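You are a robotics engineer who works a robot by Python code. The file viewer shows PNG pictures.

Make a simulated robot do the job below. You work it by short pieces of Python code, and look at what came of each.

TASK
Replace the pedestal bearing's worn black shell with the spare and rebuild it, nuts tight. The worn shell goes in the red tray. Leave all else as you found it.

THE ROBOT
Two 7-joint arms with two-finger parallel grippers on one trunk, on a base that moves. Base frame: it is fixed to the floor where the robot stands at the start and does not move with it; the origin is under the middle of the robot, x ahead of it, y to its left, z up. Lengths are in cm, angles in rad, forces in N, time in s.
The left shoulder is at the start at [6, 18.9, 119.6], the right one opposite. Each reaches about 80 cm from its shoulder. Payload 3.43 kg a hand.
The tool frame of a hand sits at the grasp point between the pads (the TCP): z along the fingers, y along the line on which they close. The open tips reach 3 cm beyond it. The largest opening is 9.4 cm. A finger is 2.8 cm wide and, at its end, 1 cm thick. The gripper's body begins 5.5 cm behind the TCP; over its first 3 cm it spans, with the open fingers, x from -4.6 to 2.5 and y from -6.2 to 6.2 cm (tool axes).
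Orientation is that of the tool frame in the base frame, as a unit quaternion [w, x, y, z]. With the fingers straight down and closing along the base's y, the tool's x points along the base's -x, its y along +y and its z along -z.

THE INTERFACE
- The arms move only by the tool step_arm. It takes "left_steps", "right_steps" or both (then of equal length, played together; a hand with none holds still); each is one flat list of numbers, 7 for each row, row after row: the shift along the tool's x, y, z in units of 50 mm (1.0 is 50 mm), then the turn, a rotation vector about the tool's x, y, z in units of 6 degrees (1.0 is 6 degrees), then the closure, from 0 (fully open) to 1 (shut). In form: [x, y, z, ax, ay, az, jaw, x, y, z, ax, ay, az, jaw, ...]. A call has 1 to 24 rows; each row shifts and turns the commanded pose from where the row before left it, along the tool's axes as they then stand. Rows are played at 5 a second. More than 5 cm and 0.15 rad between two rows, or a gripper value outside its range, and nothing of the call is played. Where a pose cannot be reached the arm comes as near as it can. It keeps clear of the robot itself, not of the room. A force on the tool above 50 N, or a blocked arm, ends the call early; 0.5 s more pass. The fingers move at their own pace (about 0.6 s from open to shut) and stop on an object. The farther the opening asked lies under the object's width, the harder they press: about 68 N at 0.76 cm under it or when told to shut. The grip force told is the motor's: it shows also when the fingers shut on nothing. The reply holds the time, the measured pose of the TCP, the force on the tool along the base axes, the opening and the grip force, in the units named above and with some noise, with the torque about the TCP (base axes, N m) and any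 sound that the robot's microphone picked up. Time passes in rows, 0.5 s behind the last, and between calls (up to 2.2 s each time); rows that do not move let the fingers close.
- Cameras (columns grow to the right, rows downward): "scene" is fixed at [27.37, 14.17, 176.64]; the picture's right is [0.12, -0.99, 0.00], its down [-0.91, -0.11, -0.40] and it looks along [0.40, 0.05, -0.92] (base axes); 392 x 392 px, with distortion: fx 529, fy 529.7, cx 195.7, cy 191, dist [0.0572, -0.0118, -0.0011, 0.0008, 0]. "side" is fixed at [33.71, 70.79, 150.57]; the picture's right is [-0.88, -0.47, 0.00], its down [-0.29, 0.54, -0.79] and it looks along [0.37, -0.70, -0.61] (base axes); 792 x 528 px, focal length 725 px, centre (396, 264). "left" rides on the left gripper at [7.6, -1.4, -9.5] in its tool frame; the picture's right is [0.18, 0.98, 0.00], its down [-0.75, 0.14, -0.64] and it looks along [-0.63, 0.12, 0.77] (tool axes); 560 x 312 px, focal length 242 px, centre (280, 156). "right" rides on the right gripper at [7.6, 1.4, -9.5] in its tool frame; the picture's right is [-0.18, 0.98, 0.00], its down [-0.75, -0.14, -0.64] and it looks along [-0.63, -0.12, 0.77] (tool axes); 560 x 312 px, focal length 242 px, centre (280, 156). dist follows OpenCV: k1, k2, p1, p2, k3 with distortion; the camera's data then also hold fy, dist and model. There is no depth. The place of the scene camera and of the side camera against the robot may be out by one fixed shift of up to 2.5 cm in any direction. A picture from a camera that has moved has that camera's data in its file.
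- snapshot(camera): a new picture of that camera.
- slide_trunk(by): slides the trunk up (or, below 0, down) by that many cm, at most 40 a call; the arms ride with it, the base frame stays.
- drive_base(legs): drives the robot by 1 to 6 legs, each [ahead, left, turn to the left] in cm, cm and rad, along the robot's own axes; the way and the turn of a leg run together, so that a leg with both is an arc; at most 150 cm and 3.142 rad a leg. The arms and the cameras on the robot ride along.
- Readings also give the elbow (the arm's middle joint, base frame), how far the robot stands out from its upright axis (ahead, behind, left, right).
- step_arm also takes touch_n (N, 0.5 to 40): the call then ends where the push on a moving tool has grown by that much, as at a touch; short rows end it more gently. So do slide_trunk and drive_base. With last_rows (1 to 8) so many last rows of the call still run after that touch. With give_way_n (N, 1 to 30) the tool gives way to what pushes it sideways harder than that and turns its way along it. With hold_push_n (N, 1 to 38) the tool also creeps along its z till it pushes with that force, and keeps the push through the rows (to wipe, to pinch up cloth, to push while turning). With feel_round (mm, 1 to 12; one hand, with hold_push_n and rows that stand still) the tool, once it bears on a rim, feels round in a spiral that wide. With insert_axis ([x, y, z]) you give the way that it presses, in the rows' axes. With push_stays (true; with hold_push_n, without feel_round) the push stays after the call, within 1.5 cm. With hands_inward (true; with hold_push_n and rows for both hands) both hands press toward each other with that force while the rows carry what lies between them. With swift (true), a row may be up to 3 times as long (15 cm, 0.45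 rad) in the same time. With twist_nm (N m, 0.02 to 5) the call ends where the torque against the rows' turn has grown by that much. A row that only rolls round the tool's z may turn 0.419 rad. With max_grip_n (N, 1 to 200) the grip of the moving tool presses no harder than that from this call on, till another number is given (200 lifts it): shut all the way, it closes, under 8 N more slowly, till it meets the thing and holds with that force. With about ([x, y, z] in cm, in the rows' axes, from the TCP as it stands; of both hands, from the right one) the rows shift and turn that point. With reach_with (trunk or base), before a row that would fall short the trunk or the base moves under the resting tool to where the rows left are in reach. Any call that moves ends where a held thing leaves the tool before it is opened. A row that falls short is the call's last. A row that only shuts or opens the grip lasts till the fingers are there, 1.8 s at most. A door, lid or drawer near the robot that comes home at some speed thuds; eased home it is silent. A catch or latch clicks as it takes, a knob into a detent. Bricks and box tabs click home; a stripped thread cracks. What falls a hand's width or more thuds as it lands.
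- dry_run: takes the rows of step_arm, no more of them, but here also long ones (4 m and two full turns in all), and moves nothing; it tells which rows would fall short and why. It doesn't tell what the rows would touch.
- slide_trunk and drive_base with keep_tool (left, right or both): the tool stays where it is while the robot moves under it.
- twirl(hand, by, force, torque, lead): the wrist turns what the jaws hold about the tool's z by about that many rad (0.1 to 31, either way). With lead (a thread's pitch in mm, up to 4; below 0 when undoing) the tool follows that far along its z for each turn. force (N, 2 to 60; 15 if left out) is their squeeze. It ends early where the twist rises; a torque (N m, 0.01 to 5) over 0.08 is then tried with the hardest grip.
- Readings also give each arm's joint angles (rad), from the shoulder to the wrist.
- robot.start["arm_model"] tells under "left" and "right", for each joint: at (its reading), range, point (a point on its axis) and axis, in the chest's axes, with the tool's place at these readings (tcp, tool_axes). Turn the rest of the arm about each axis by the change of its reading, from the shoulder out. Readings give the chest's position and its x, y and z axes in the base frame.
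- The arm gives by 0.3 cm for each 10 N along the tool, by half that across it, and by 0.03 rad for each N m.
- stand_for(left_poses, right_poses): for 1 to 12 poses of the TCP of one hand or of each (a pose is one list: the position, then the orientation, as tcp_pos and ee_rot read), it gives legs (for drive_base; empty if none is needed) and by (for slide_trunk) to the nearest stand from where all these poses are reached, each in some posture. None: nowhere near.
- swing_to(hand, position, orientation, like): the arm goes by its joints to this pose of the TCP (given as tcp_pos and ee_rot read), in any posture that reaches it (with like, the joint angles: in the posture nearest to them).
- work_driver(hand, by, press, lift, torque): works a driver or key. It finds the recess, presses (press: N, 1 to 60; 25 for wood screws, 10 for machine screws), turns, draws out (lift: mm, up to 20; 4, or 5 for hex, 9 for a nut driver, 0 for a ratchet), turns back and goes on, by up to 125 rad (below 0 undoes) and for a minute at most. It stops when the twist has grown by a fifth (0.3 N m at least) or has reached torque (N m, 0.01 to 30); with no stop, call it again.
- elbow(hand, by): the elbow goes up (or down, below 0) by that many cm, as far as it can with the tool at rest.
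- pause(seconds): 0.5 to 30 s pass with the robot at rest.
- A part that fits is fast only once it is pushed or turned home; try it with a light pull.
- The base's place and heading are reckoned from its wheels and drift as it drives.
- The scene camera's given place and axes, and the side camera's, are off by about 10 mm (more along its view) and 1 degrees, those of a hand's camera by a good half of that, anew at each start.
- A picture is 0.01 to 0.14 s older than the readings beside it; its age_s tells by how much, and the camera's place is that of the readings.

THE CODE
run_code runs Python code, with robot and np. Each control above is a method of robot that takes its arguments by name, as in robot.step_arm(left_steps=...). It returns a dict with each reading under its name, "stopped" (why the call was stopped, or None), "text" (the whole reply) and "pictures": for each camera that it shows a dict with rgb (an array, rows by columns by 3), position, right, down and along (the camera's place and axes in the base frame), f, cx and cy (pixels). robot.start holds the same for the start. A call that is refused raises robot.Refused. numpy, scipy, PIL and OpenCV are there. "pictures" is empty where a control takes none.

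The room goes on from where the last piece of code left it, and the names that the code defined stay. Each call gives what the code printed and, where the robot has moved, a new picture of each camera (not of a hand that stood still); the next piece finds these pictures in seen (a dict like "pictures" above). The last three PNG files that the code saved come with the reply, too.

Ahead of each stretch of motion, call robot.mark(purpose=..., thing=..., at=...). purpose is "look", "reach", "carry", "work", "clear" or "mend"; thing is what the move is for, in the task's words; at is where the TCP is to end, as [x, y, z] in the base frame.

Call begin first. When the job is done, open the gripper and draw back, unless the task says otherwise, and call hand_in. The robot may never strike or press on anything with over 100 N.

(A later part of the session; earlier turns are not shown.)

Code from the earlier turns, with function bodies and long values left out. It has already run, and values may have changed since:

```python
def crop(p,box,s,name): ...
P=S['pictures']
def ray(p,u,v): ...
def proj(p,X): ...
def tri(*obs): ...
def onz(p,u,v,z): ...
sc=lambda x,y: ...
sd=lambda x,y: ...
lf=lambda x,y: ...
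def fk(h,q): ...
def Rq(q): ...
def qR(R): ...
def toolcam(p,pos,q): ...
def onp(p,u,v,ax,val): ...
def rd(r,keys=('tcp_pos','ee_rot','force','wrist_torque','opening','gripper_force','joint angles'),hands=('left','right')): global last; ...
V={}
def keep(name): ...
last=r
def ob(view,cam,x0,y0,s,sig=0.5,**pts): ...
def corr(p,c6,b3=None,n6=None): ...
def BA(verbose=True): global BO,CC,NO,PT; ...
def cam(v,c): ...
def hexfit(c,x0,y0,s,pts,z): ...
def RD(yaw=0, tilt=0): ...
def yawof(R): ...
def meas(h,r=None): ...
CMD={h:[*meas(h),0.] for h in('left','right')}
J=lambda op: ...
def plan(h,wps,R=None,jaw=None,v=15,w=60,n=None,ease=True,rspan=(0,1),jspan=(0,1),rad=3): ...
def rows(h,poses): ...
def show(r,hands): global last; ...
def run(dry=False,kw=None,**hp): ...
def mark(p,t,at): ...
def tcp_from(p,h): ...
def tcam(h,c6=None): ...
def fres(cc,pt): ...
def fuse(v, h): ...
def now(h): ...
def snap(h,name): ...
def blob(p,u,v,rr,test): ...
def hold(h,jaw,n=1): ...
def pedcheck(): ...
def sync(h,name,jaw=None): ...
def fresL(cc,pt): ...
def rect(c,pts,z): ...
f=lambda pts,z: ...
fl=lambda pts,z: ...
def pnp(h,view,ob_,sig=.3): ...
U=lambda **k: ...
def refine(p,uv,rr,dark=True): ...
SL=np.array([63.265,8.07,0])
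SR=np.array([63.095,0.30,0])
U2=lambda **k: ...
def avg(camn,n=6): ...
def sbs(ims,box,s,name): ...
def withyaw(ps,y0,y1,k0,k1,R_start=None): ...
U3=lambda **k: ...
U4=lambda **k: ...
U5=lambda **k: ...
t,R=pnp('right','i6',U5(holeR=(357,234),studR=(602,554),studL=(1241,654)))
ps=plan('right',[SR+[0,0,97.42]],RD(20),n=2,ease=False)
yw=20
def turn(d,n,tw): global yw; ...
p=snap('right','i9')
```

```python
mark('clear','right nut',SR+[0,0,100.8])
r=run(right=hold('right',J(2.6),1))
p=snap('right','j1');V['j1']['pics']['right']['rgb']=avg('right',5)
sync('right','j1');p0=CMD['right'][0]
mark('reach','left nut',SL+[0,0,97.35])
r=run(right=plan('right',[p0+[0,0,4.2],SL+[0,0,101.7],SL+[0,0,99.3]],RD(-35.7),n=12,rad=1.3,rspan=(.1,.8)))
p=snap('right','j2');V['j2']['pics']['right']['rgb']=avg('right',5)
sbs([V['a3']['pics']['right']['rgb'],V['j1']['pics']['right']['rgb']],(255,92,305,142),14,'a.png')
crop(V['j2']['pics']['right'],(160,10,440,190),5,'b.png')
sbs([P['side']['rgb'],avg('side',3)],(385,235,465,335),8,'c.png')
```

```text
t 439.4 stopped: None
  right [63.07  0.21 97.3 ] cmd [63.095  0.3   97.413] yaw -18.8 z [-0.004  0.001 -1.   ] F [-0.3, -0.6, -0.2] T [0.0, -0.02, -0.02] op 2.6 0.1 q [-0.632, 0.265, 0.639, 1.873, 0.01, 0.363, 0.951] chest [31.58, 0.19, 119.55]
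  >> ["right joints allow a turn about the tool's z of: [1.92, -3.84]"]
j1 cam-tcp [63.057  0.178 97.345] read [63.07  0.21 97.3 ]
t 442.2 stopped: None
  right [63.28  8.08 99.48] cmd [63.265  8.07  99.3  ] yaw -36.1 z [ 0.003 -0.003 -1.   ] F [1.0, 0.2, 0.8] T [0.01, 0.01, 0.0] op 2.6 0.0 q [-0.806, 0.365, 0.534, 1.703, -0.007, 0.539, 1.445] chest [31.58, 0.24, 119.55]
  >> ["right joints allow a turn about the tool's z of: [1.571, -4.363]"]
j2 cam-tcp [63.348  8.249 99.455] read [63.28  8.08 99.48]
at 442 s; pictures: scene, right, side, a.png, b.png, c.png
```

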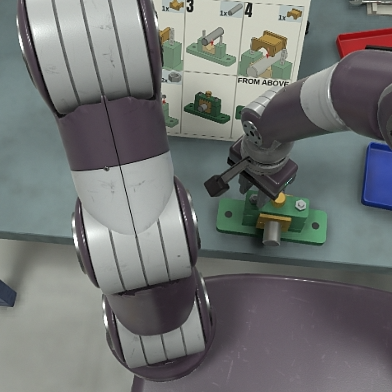

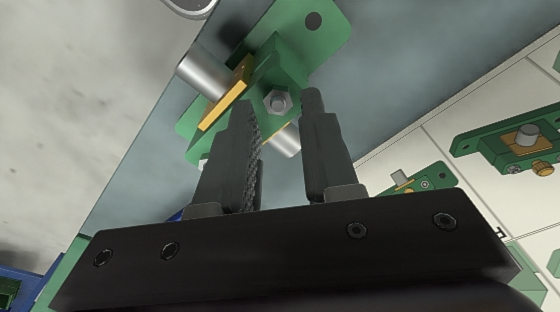

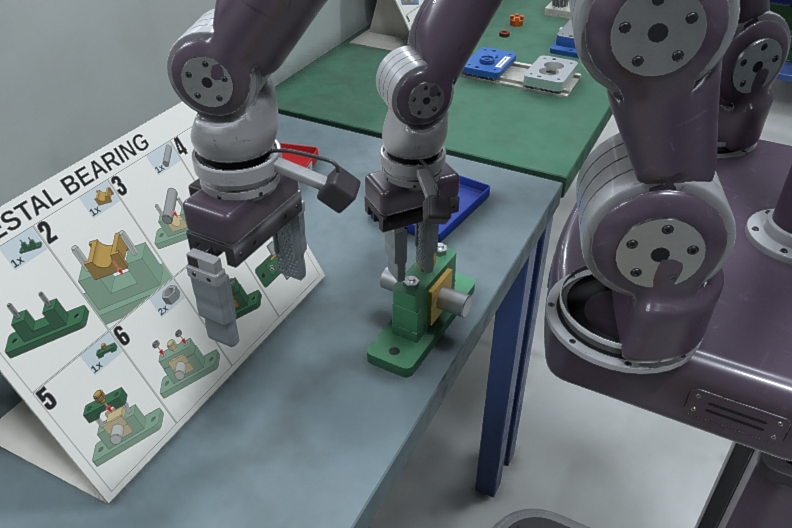

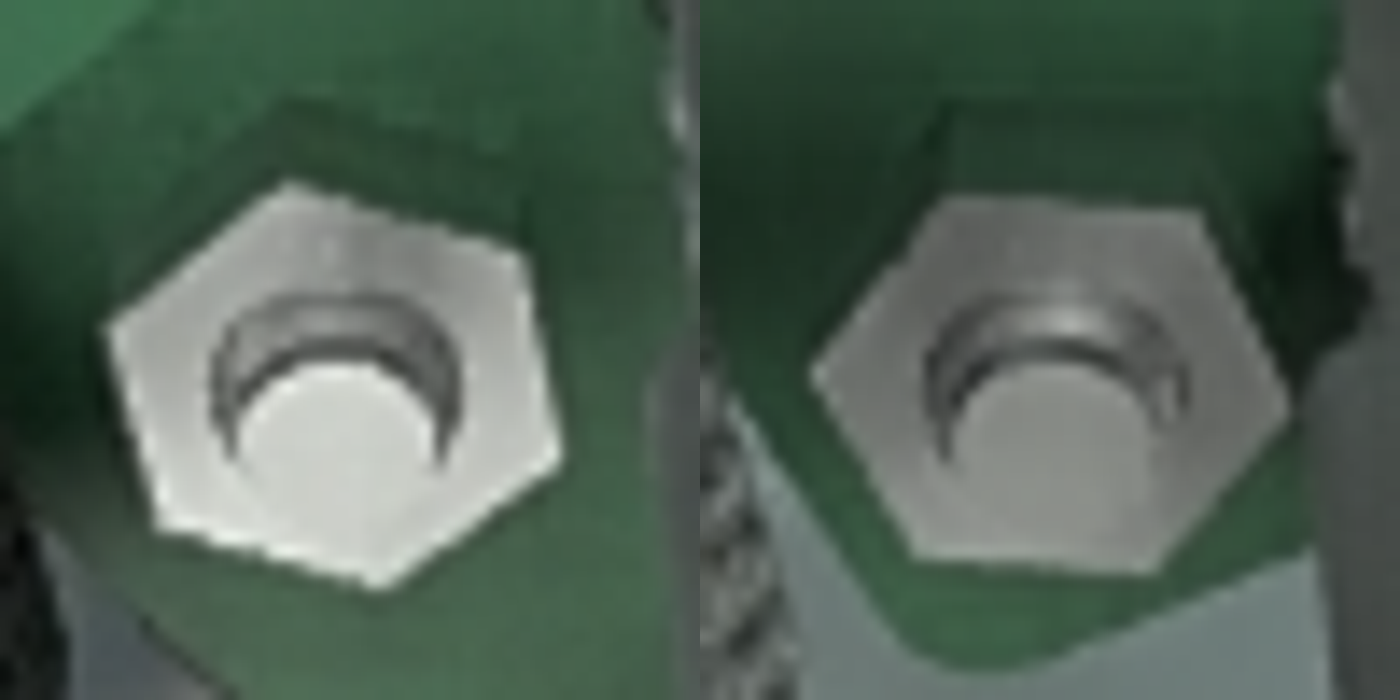

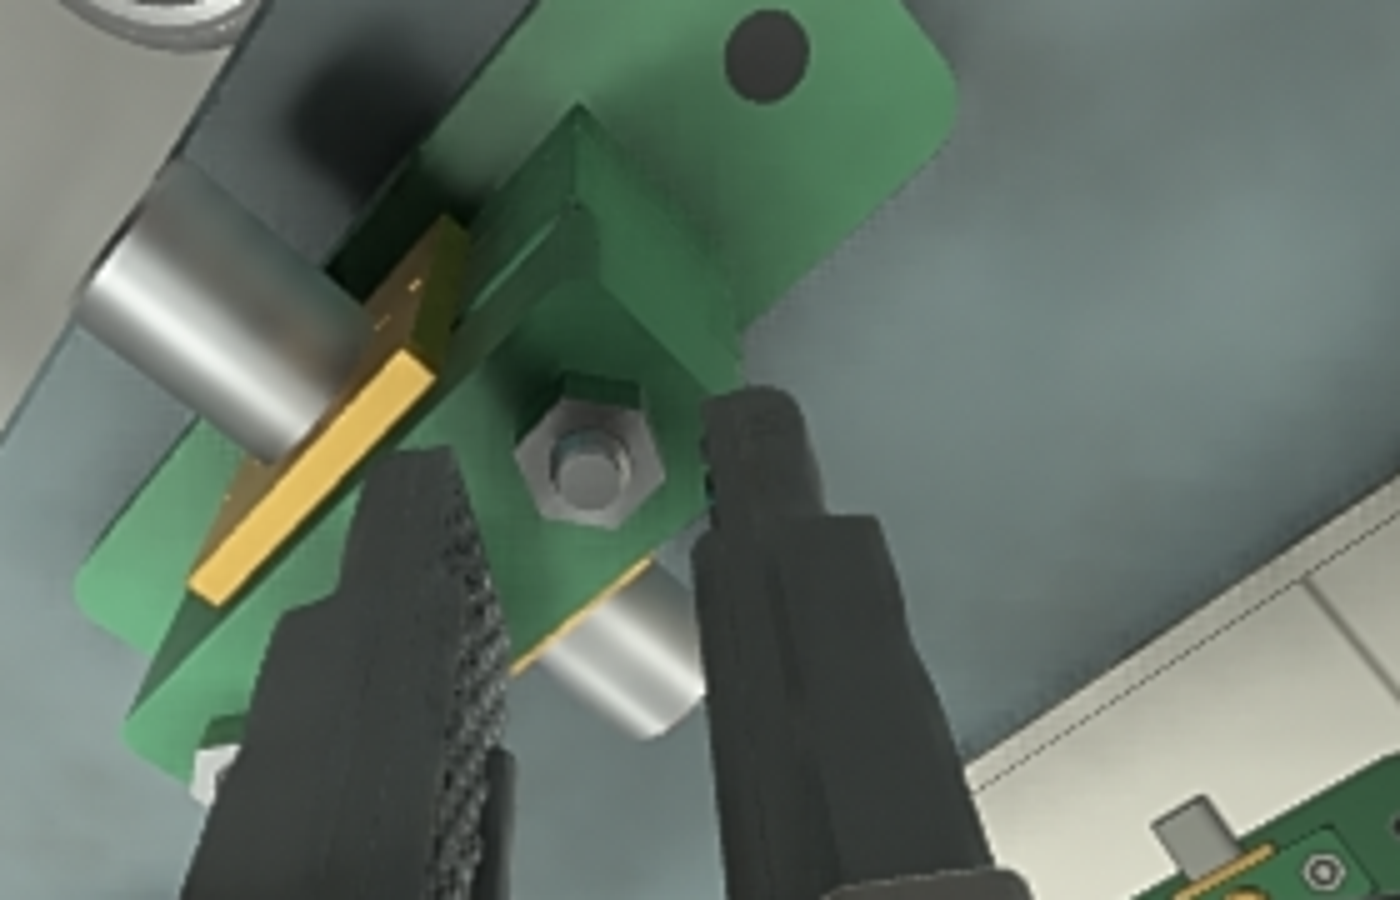

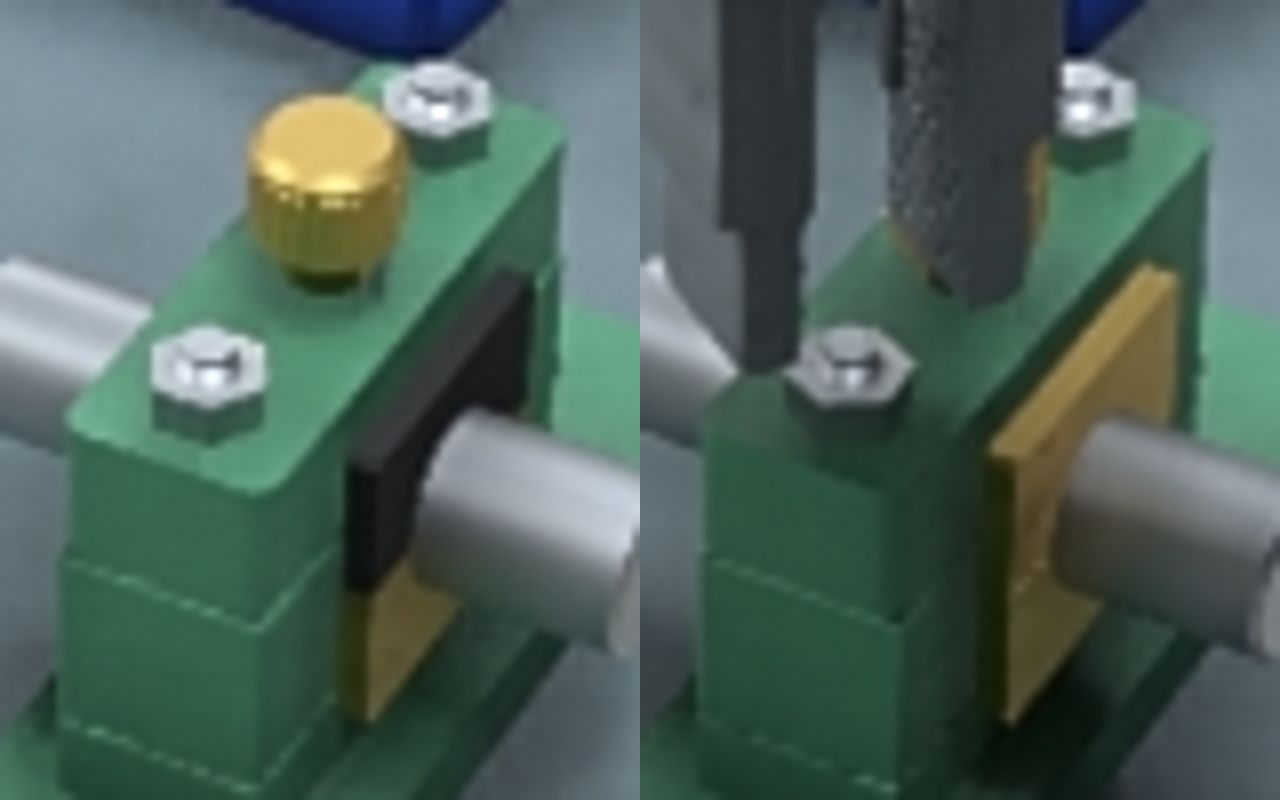

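```python
t,R=pnp('right','j2',U5(holeL=(767,56),studL=(591,480)))
H=[(563,398),(641,410),(666,477),(614,529),(541,518),(513,454)]
c=cam('j2','right');hexfit(c,160,10,5,H,94.93)
Q=np.array([onz(c,160+x/5,10+y/5,94.93) for x,y in H]);d=Q-Q.mean(0);ph=np.degrees(np.angle(np.exp(6j*np.arctan2(d[:,1],d[:,0])).mean())/6)
yw=ph+60*round((-36-ph)/60);print(yw)
CMD['right'][0]=t;CMD['right'][1]=R
r=run(right=plan('right',[SL+[0,0,97.36]],RD(yw),n=6,rspan=(0,.6)),kw=dict(touch_n=5))
p=snap('right','j3');V['j3']['pics']['right']['rgb']=avg('right',3)
mark('work','left nut',SL+[0,0,97.36])
r=run(right=hold('right',1.0,1))
r=turn(30,12,0.65)
p=snap('right','j4');crop(p,(160,10,440,170),5,'b.png');pedcheck()
sbs([V['b4']['pics']['right']['rgb'],V['j3']['pics']['right']['rgb']],(255,92,305,142),14,'a.png')
```

```text
j2 tcp [63.301  8.195 99.471] yaw -36.13 [ 0.001 -0.003 -1.   ] cost 0.2
centre [63.279  8.023 94.93 ] AF 1.7098096269426644 corner deg -27.364557875569588 [ 152.001   92.913   33.551  -28.34   -87.42  -146.893]
-27.364557875569588
t 443.9 stopped: None
  right [63.34  7.98 97.33] cmd [63.265  8.07  97.36 ] yaw -27.4 z [ 0.002  0.001 -1.   ] F [-0.1, 1.1, 1.3] T [0.0, 0.01, -0.03] op 2.6 0.1 q [-0.805, 0.408, 0.562, 1.689, -0.003, 0.478, 1.285] chest [31.57, 0.24, 119.55]
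  >> ["right joints allow a turn about the tool's z of: [1.571, -4.189]"]
j3 cam-tcp [63.242  8.115 97.205] read [63.34  7.98 97.33]
t 445.3 stopped: None
  right [63.36  7.98 97.35] cmd [63.265  8.07  97.36 ] yaw -27.4 z [ 0.002  0.001 -1.   ] F [0.4, 1.5, 0.1] T [-0.23, -0.05, -0.01] op 1.58 68.2 q [-0.803, 0.408, 0.562, 1.689, -0.002, 0.48, 1.283] chest [31.57, 0.24, 119.55]
  >> ["right joints allow a turn about the tool's z of: [1.571, -4.189]"]
t 446.4 stopped: stopped in row 3 (right hand): the torque grew by the amount asked; the commanded pose is now the measured one
  right [63.37  7.97 97.35] cmd [63.37  7.97 97.35] yaw -29.9 z [ 0.  0. -1.] F [-0.6, -0.4, 0.6] T [0.0, -0.09, 0.11] op 1.59 67.9 q [-0.805, 0.408, 0.562, 1.689, -0.005, 0.48, 1.333] chest [31.57, 0.24, 119.55]
  >> ["right joints allow a turn about the tool's z of: [1.571, -4.189]", 'stopped in row 3 (right hand): the torque grew by the amount asked; the commanded pose is now the measured one']
j4 cam-tcp [63.265  8.078 97.254] read [63.37  7.97 97.35]
side holeL [394.32 351.05  71.  ] [394.41 351.31  53.  ] scene [228.72 214.46  46.  ] [228.5  214.67  35.  ] [315.34 225.88  32.  ] [315.06 225.5   32.  ]
at 446 s; pictures: scene, right, side, b.png, a.png
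```

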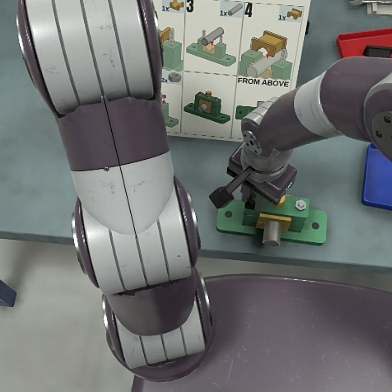

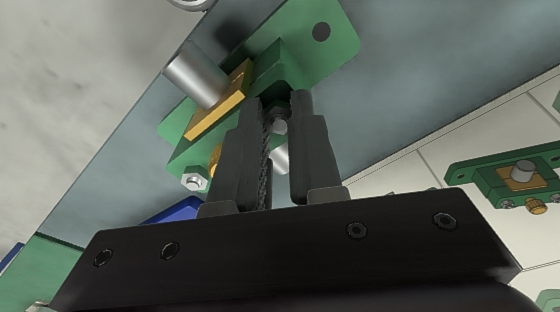

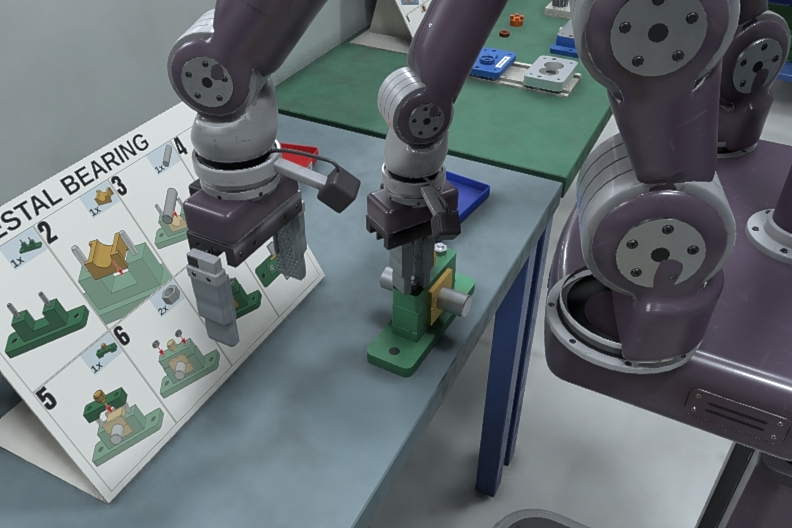

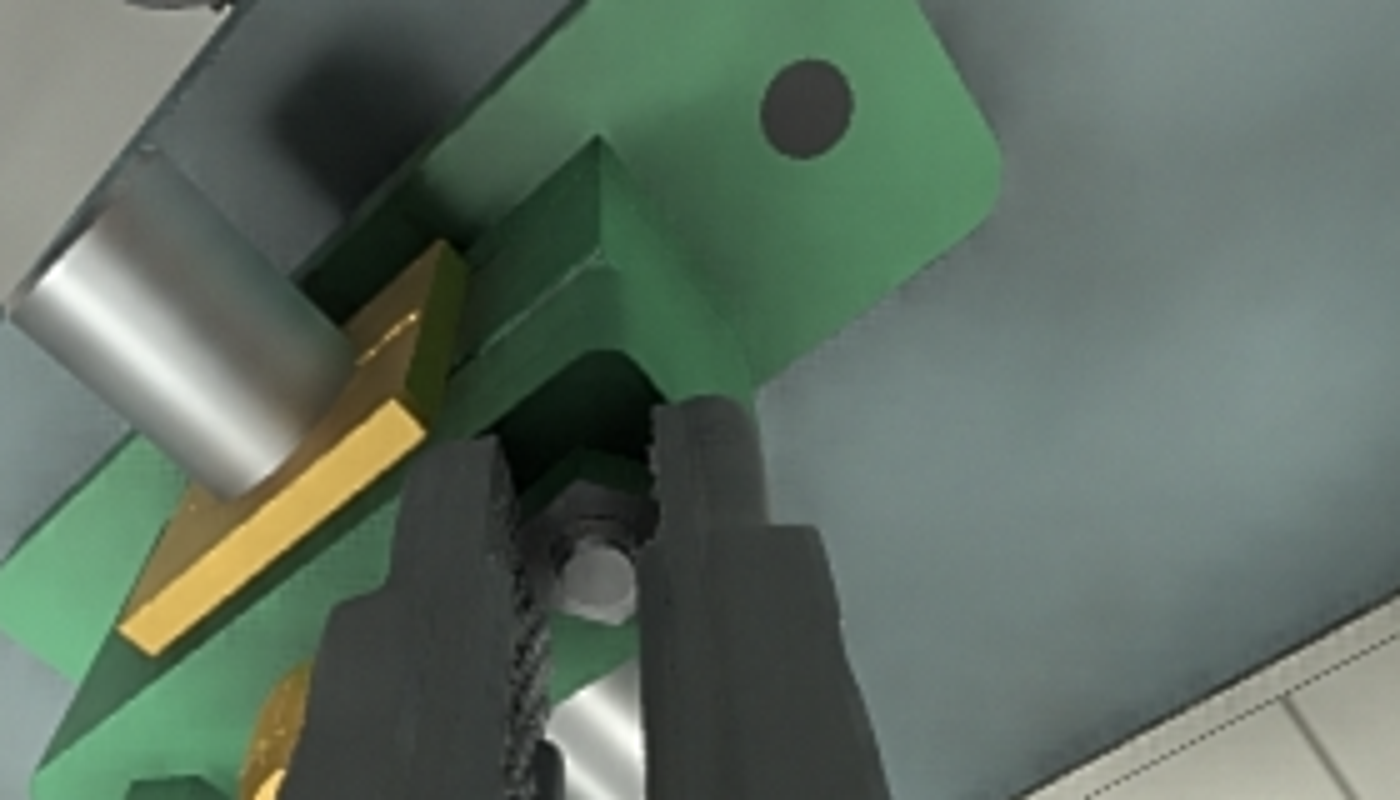

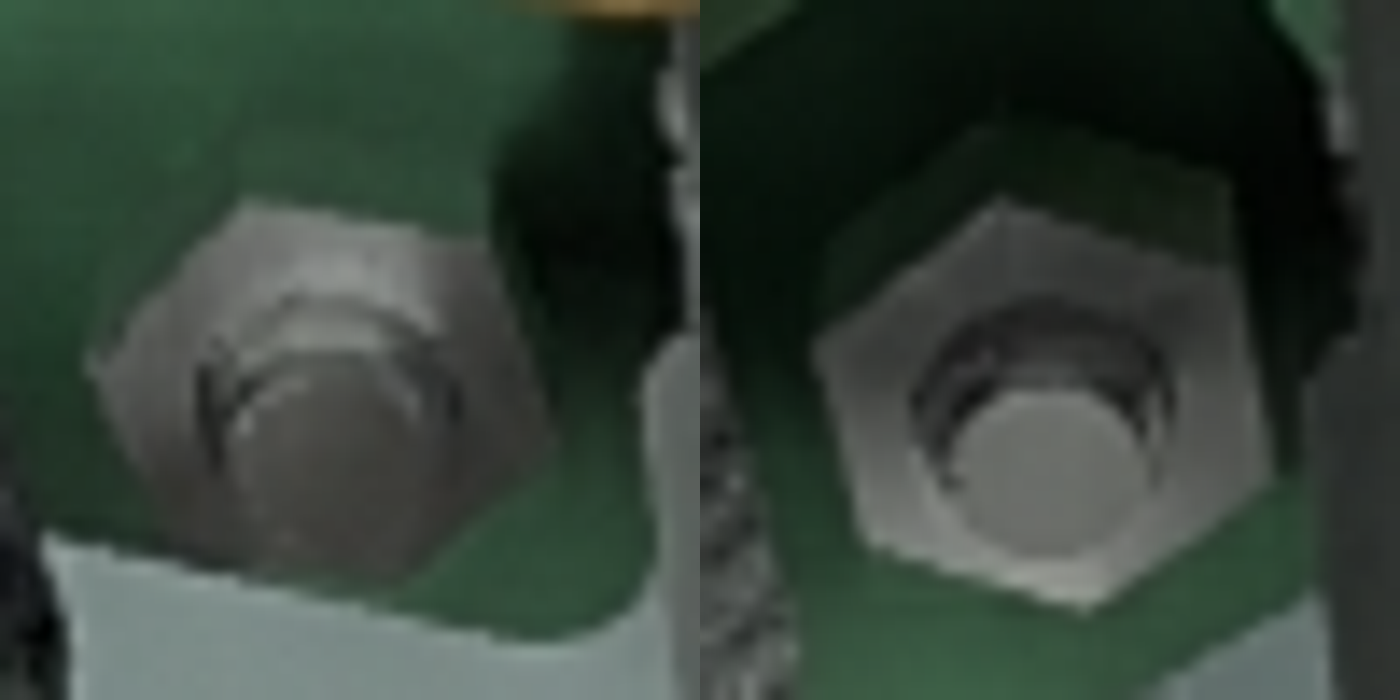

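```python
mark('clear','left nut',[61,-13,110])
r=run(right=hold('right',J(2.7),1))
p0=CMD['right'][0]
r=run(right=plan('right',[p0+[0,0,8],[61,-13,110]],RD(0),0.,n=14,rspan=(.15,1),jspan=(.22,.8),rad=2.5))
p=snap('right','k1')
a=avg('side',4);s_=avg('scene',4)
sbs([P['side']['rgb'],a],(360,230,485,385),5,'a.png')
sbs([P['scene']['rgb'],s_],(200,0,392,260),4,'b.png')
crop(p,(330,0,560,130),6,'c.png')
```

```text
t 446.9 stopped: None
  right [63.38  8.02 97.37] cmd [63.265  8.07  97.36 ] yaw -29.9 z [ 0.001  0.002 -1.   ] F [-1.1, 2.4, 0.1] T [0.03, 0.07, -0.07] op 2.68 0.1 q [-0.803, 0.408, 0.562, 1.688, -0.002, 0.482, 1.33] chest [31.49, 0.34, 119.5]
  >> ["right joints allow a turn about the tool's z of: [1.571, -4.189]"]
t 451.1 stopped: None
  right [ 60.91 -13.02 109.96] cmd [ 61. -13. 110.] yaw -0.2 z [-0.002 -0.006 -1.   ] F [1.0, 1.0, 0.2] T [-0.02, 0.01, 0.0] op 9.4 0.2 q [-0.241, -0.155, 0.41, 2.243, -0.007, 0.644, 0.253] chest [31.63, 0.32, 119.83]
  >> ["right joints allow a turn about the tool's z of: [2.618, -3.142]"]
k1 cam-tcp [ 60.848 -12.972 109.991] read [ 60.91 -13.02 109.96]
at 451 s; pictures: scene, right, side, a.png, b.png, c.png
```

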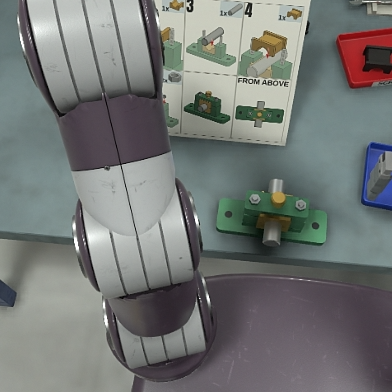

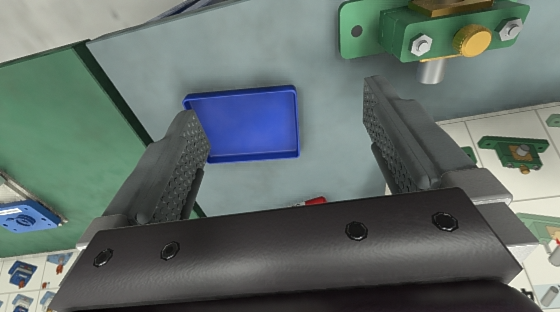

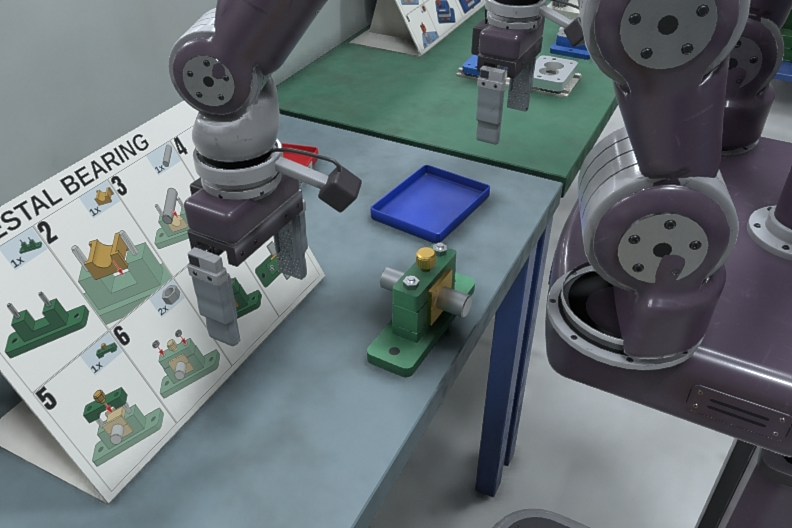

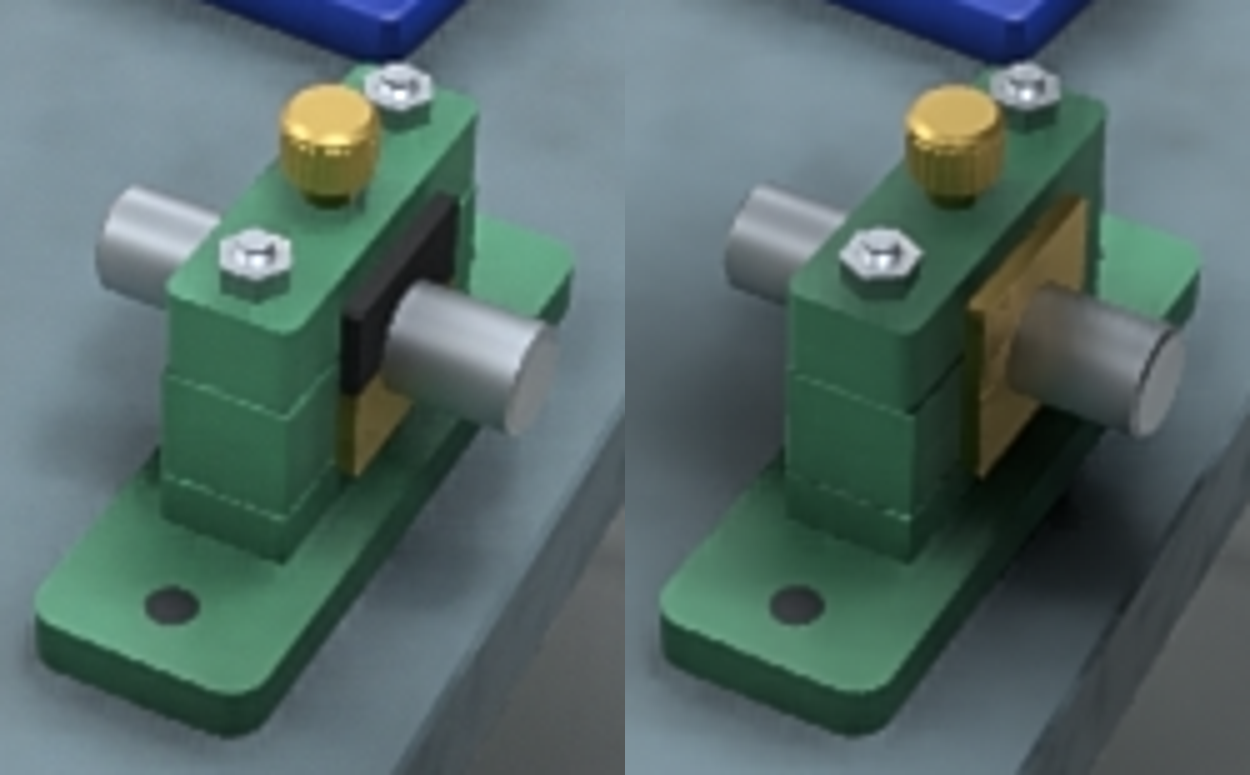

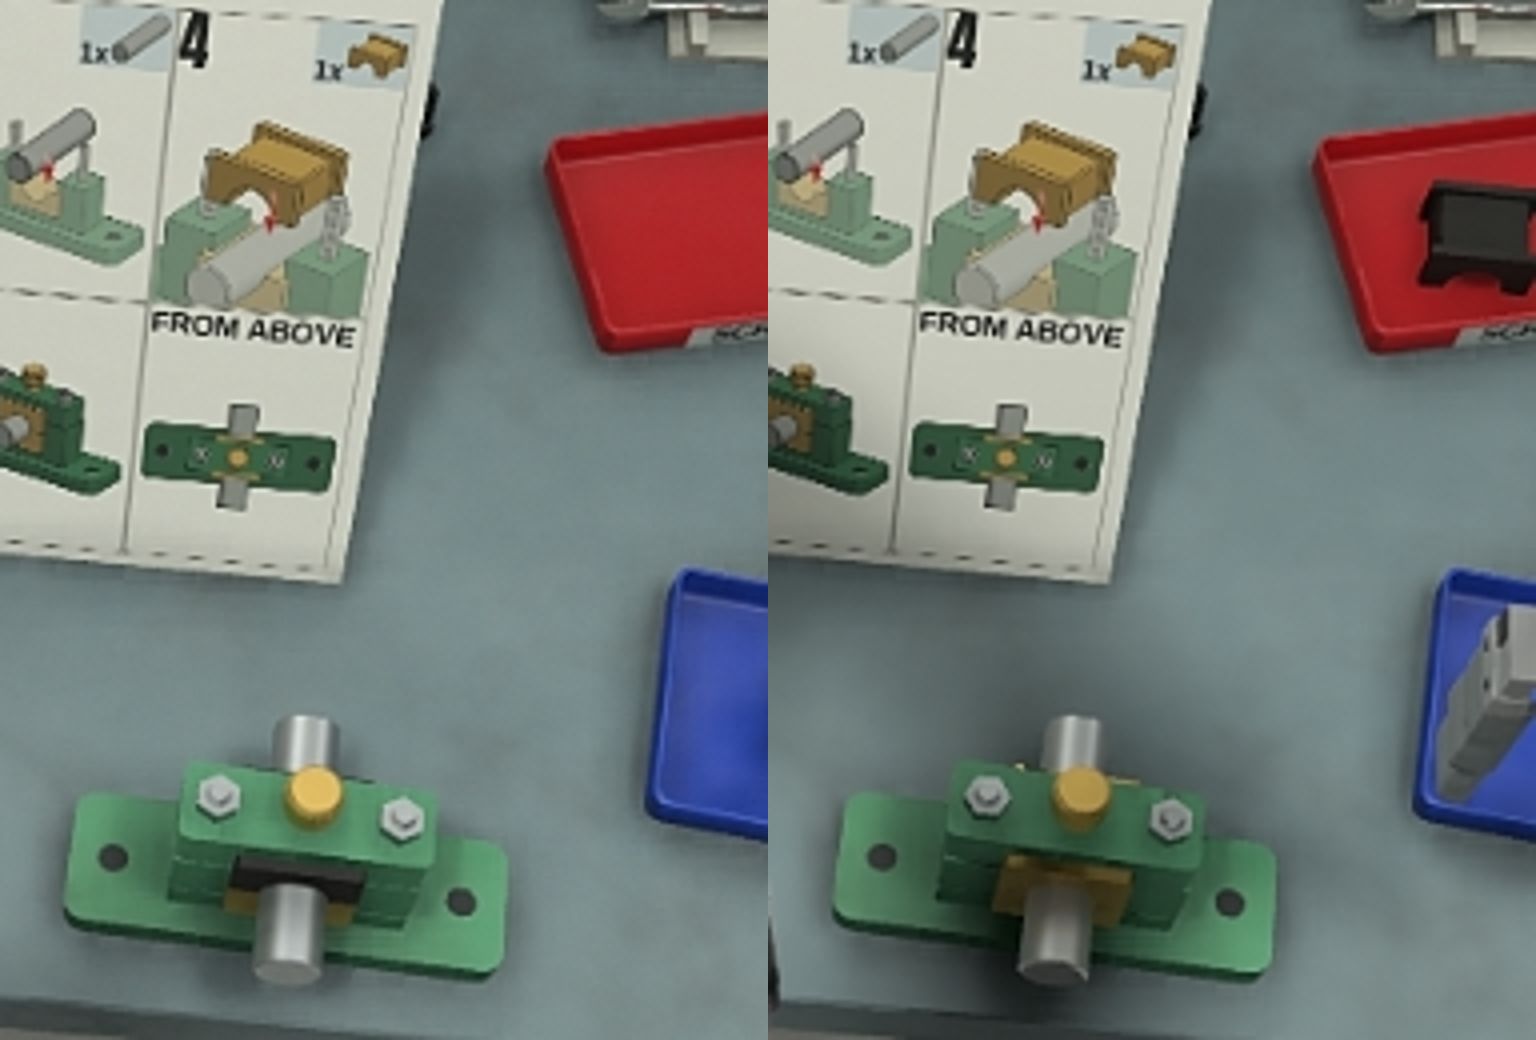

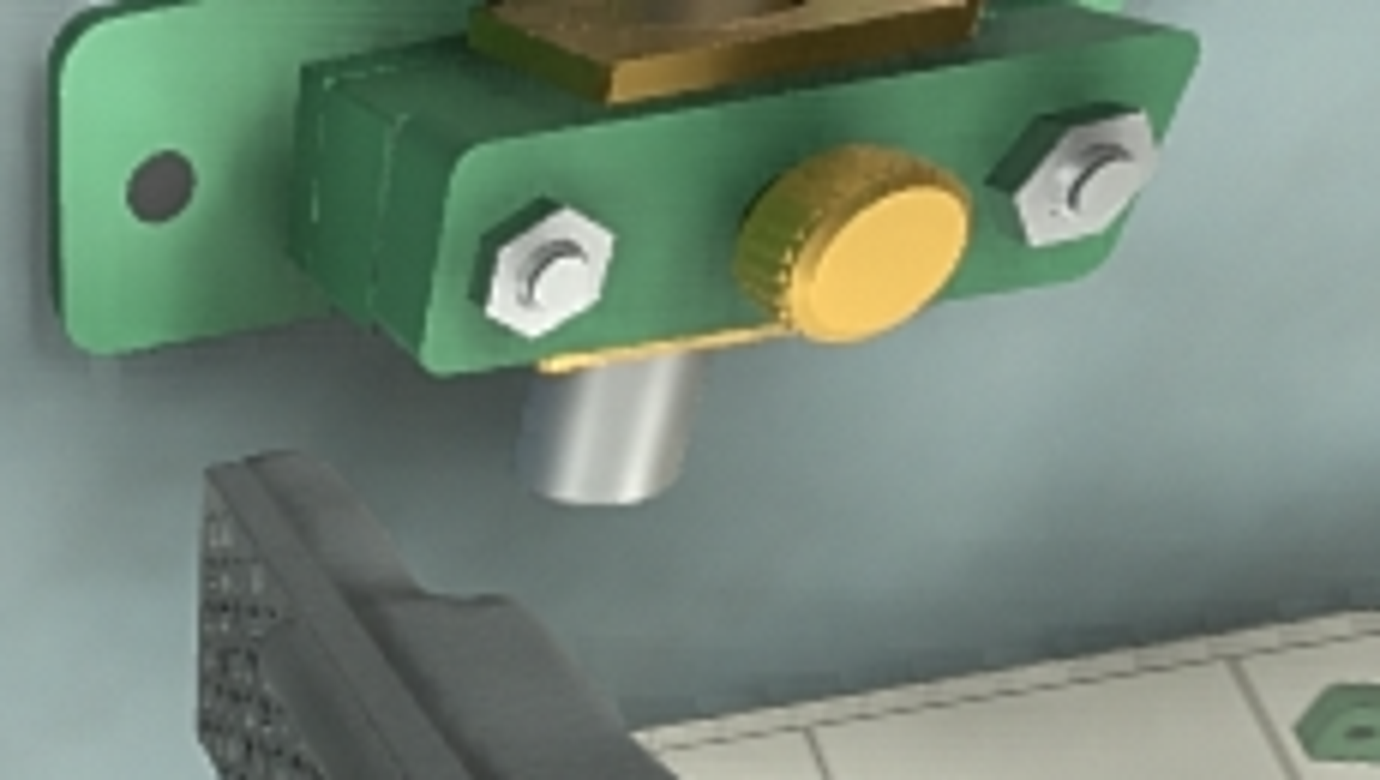

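Request:
hand_in()

```text
Handed in.
```

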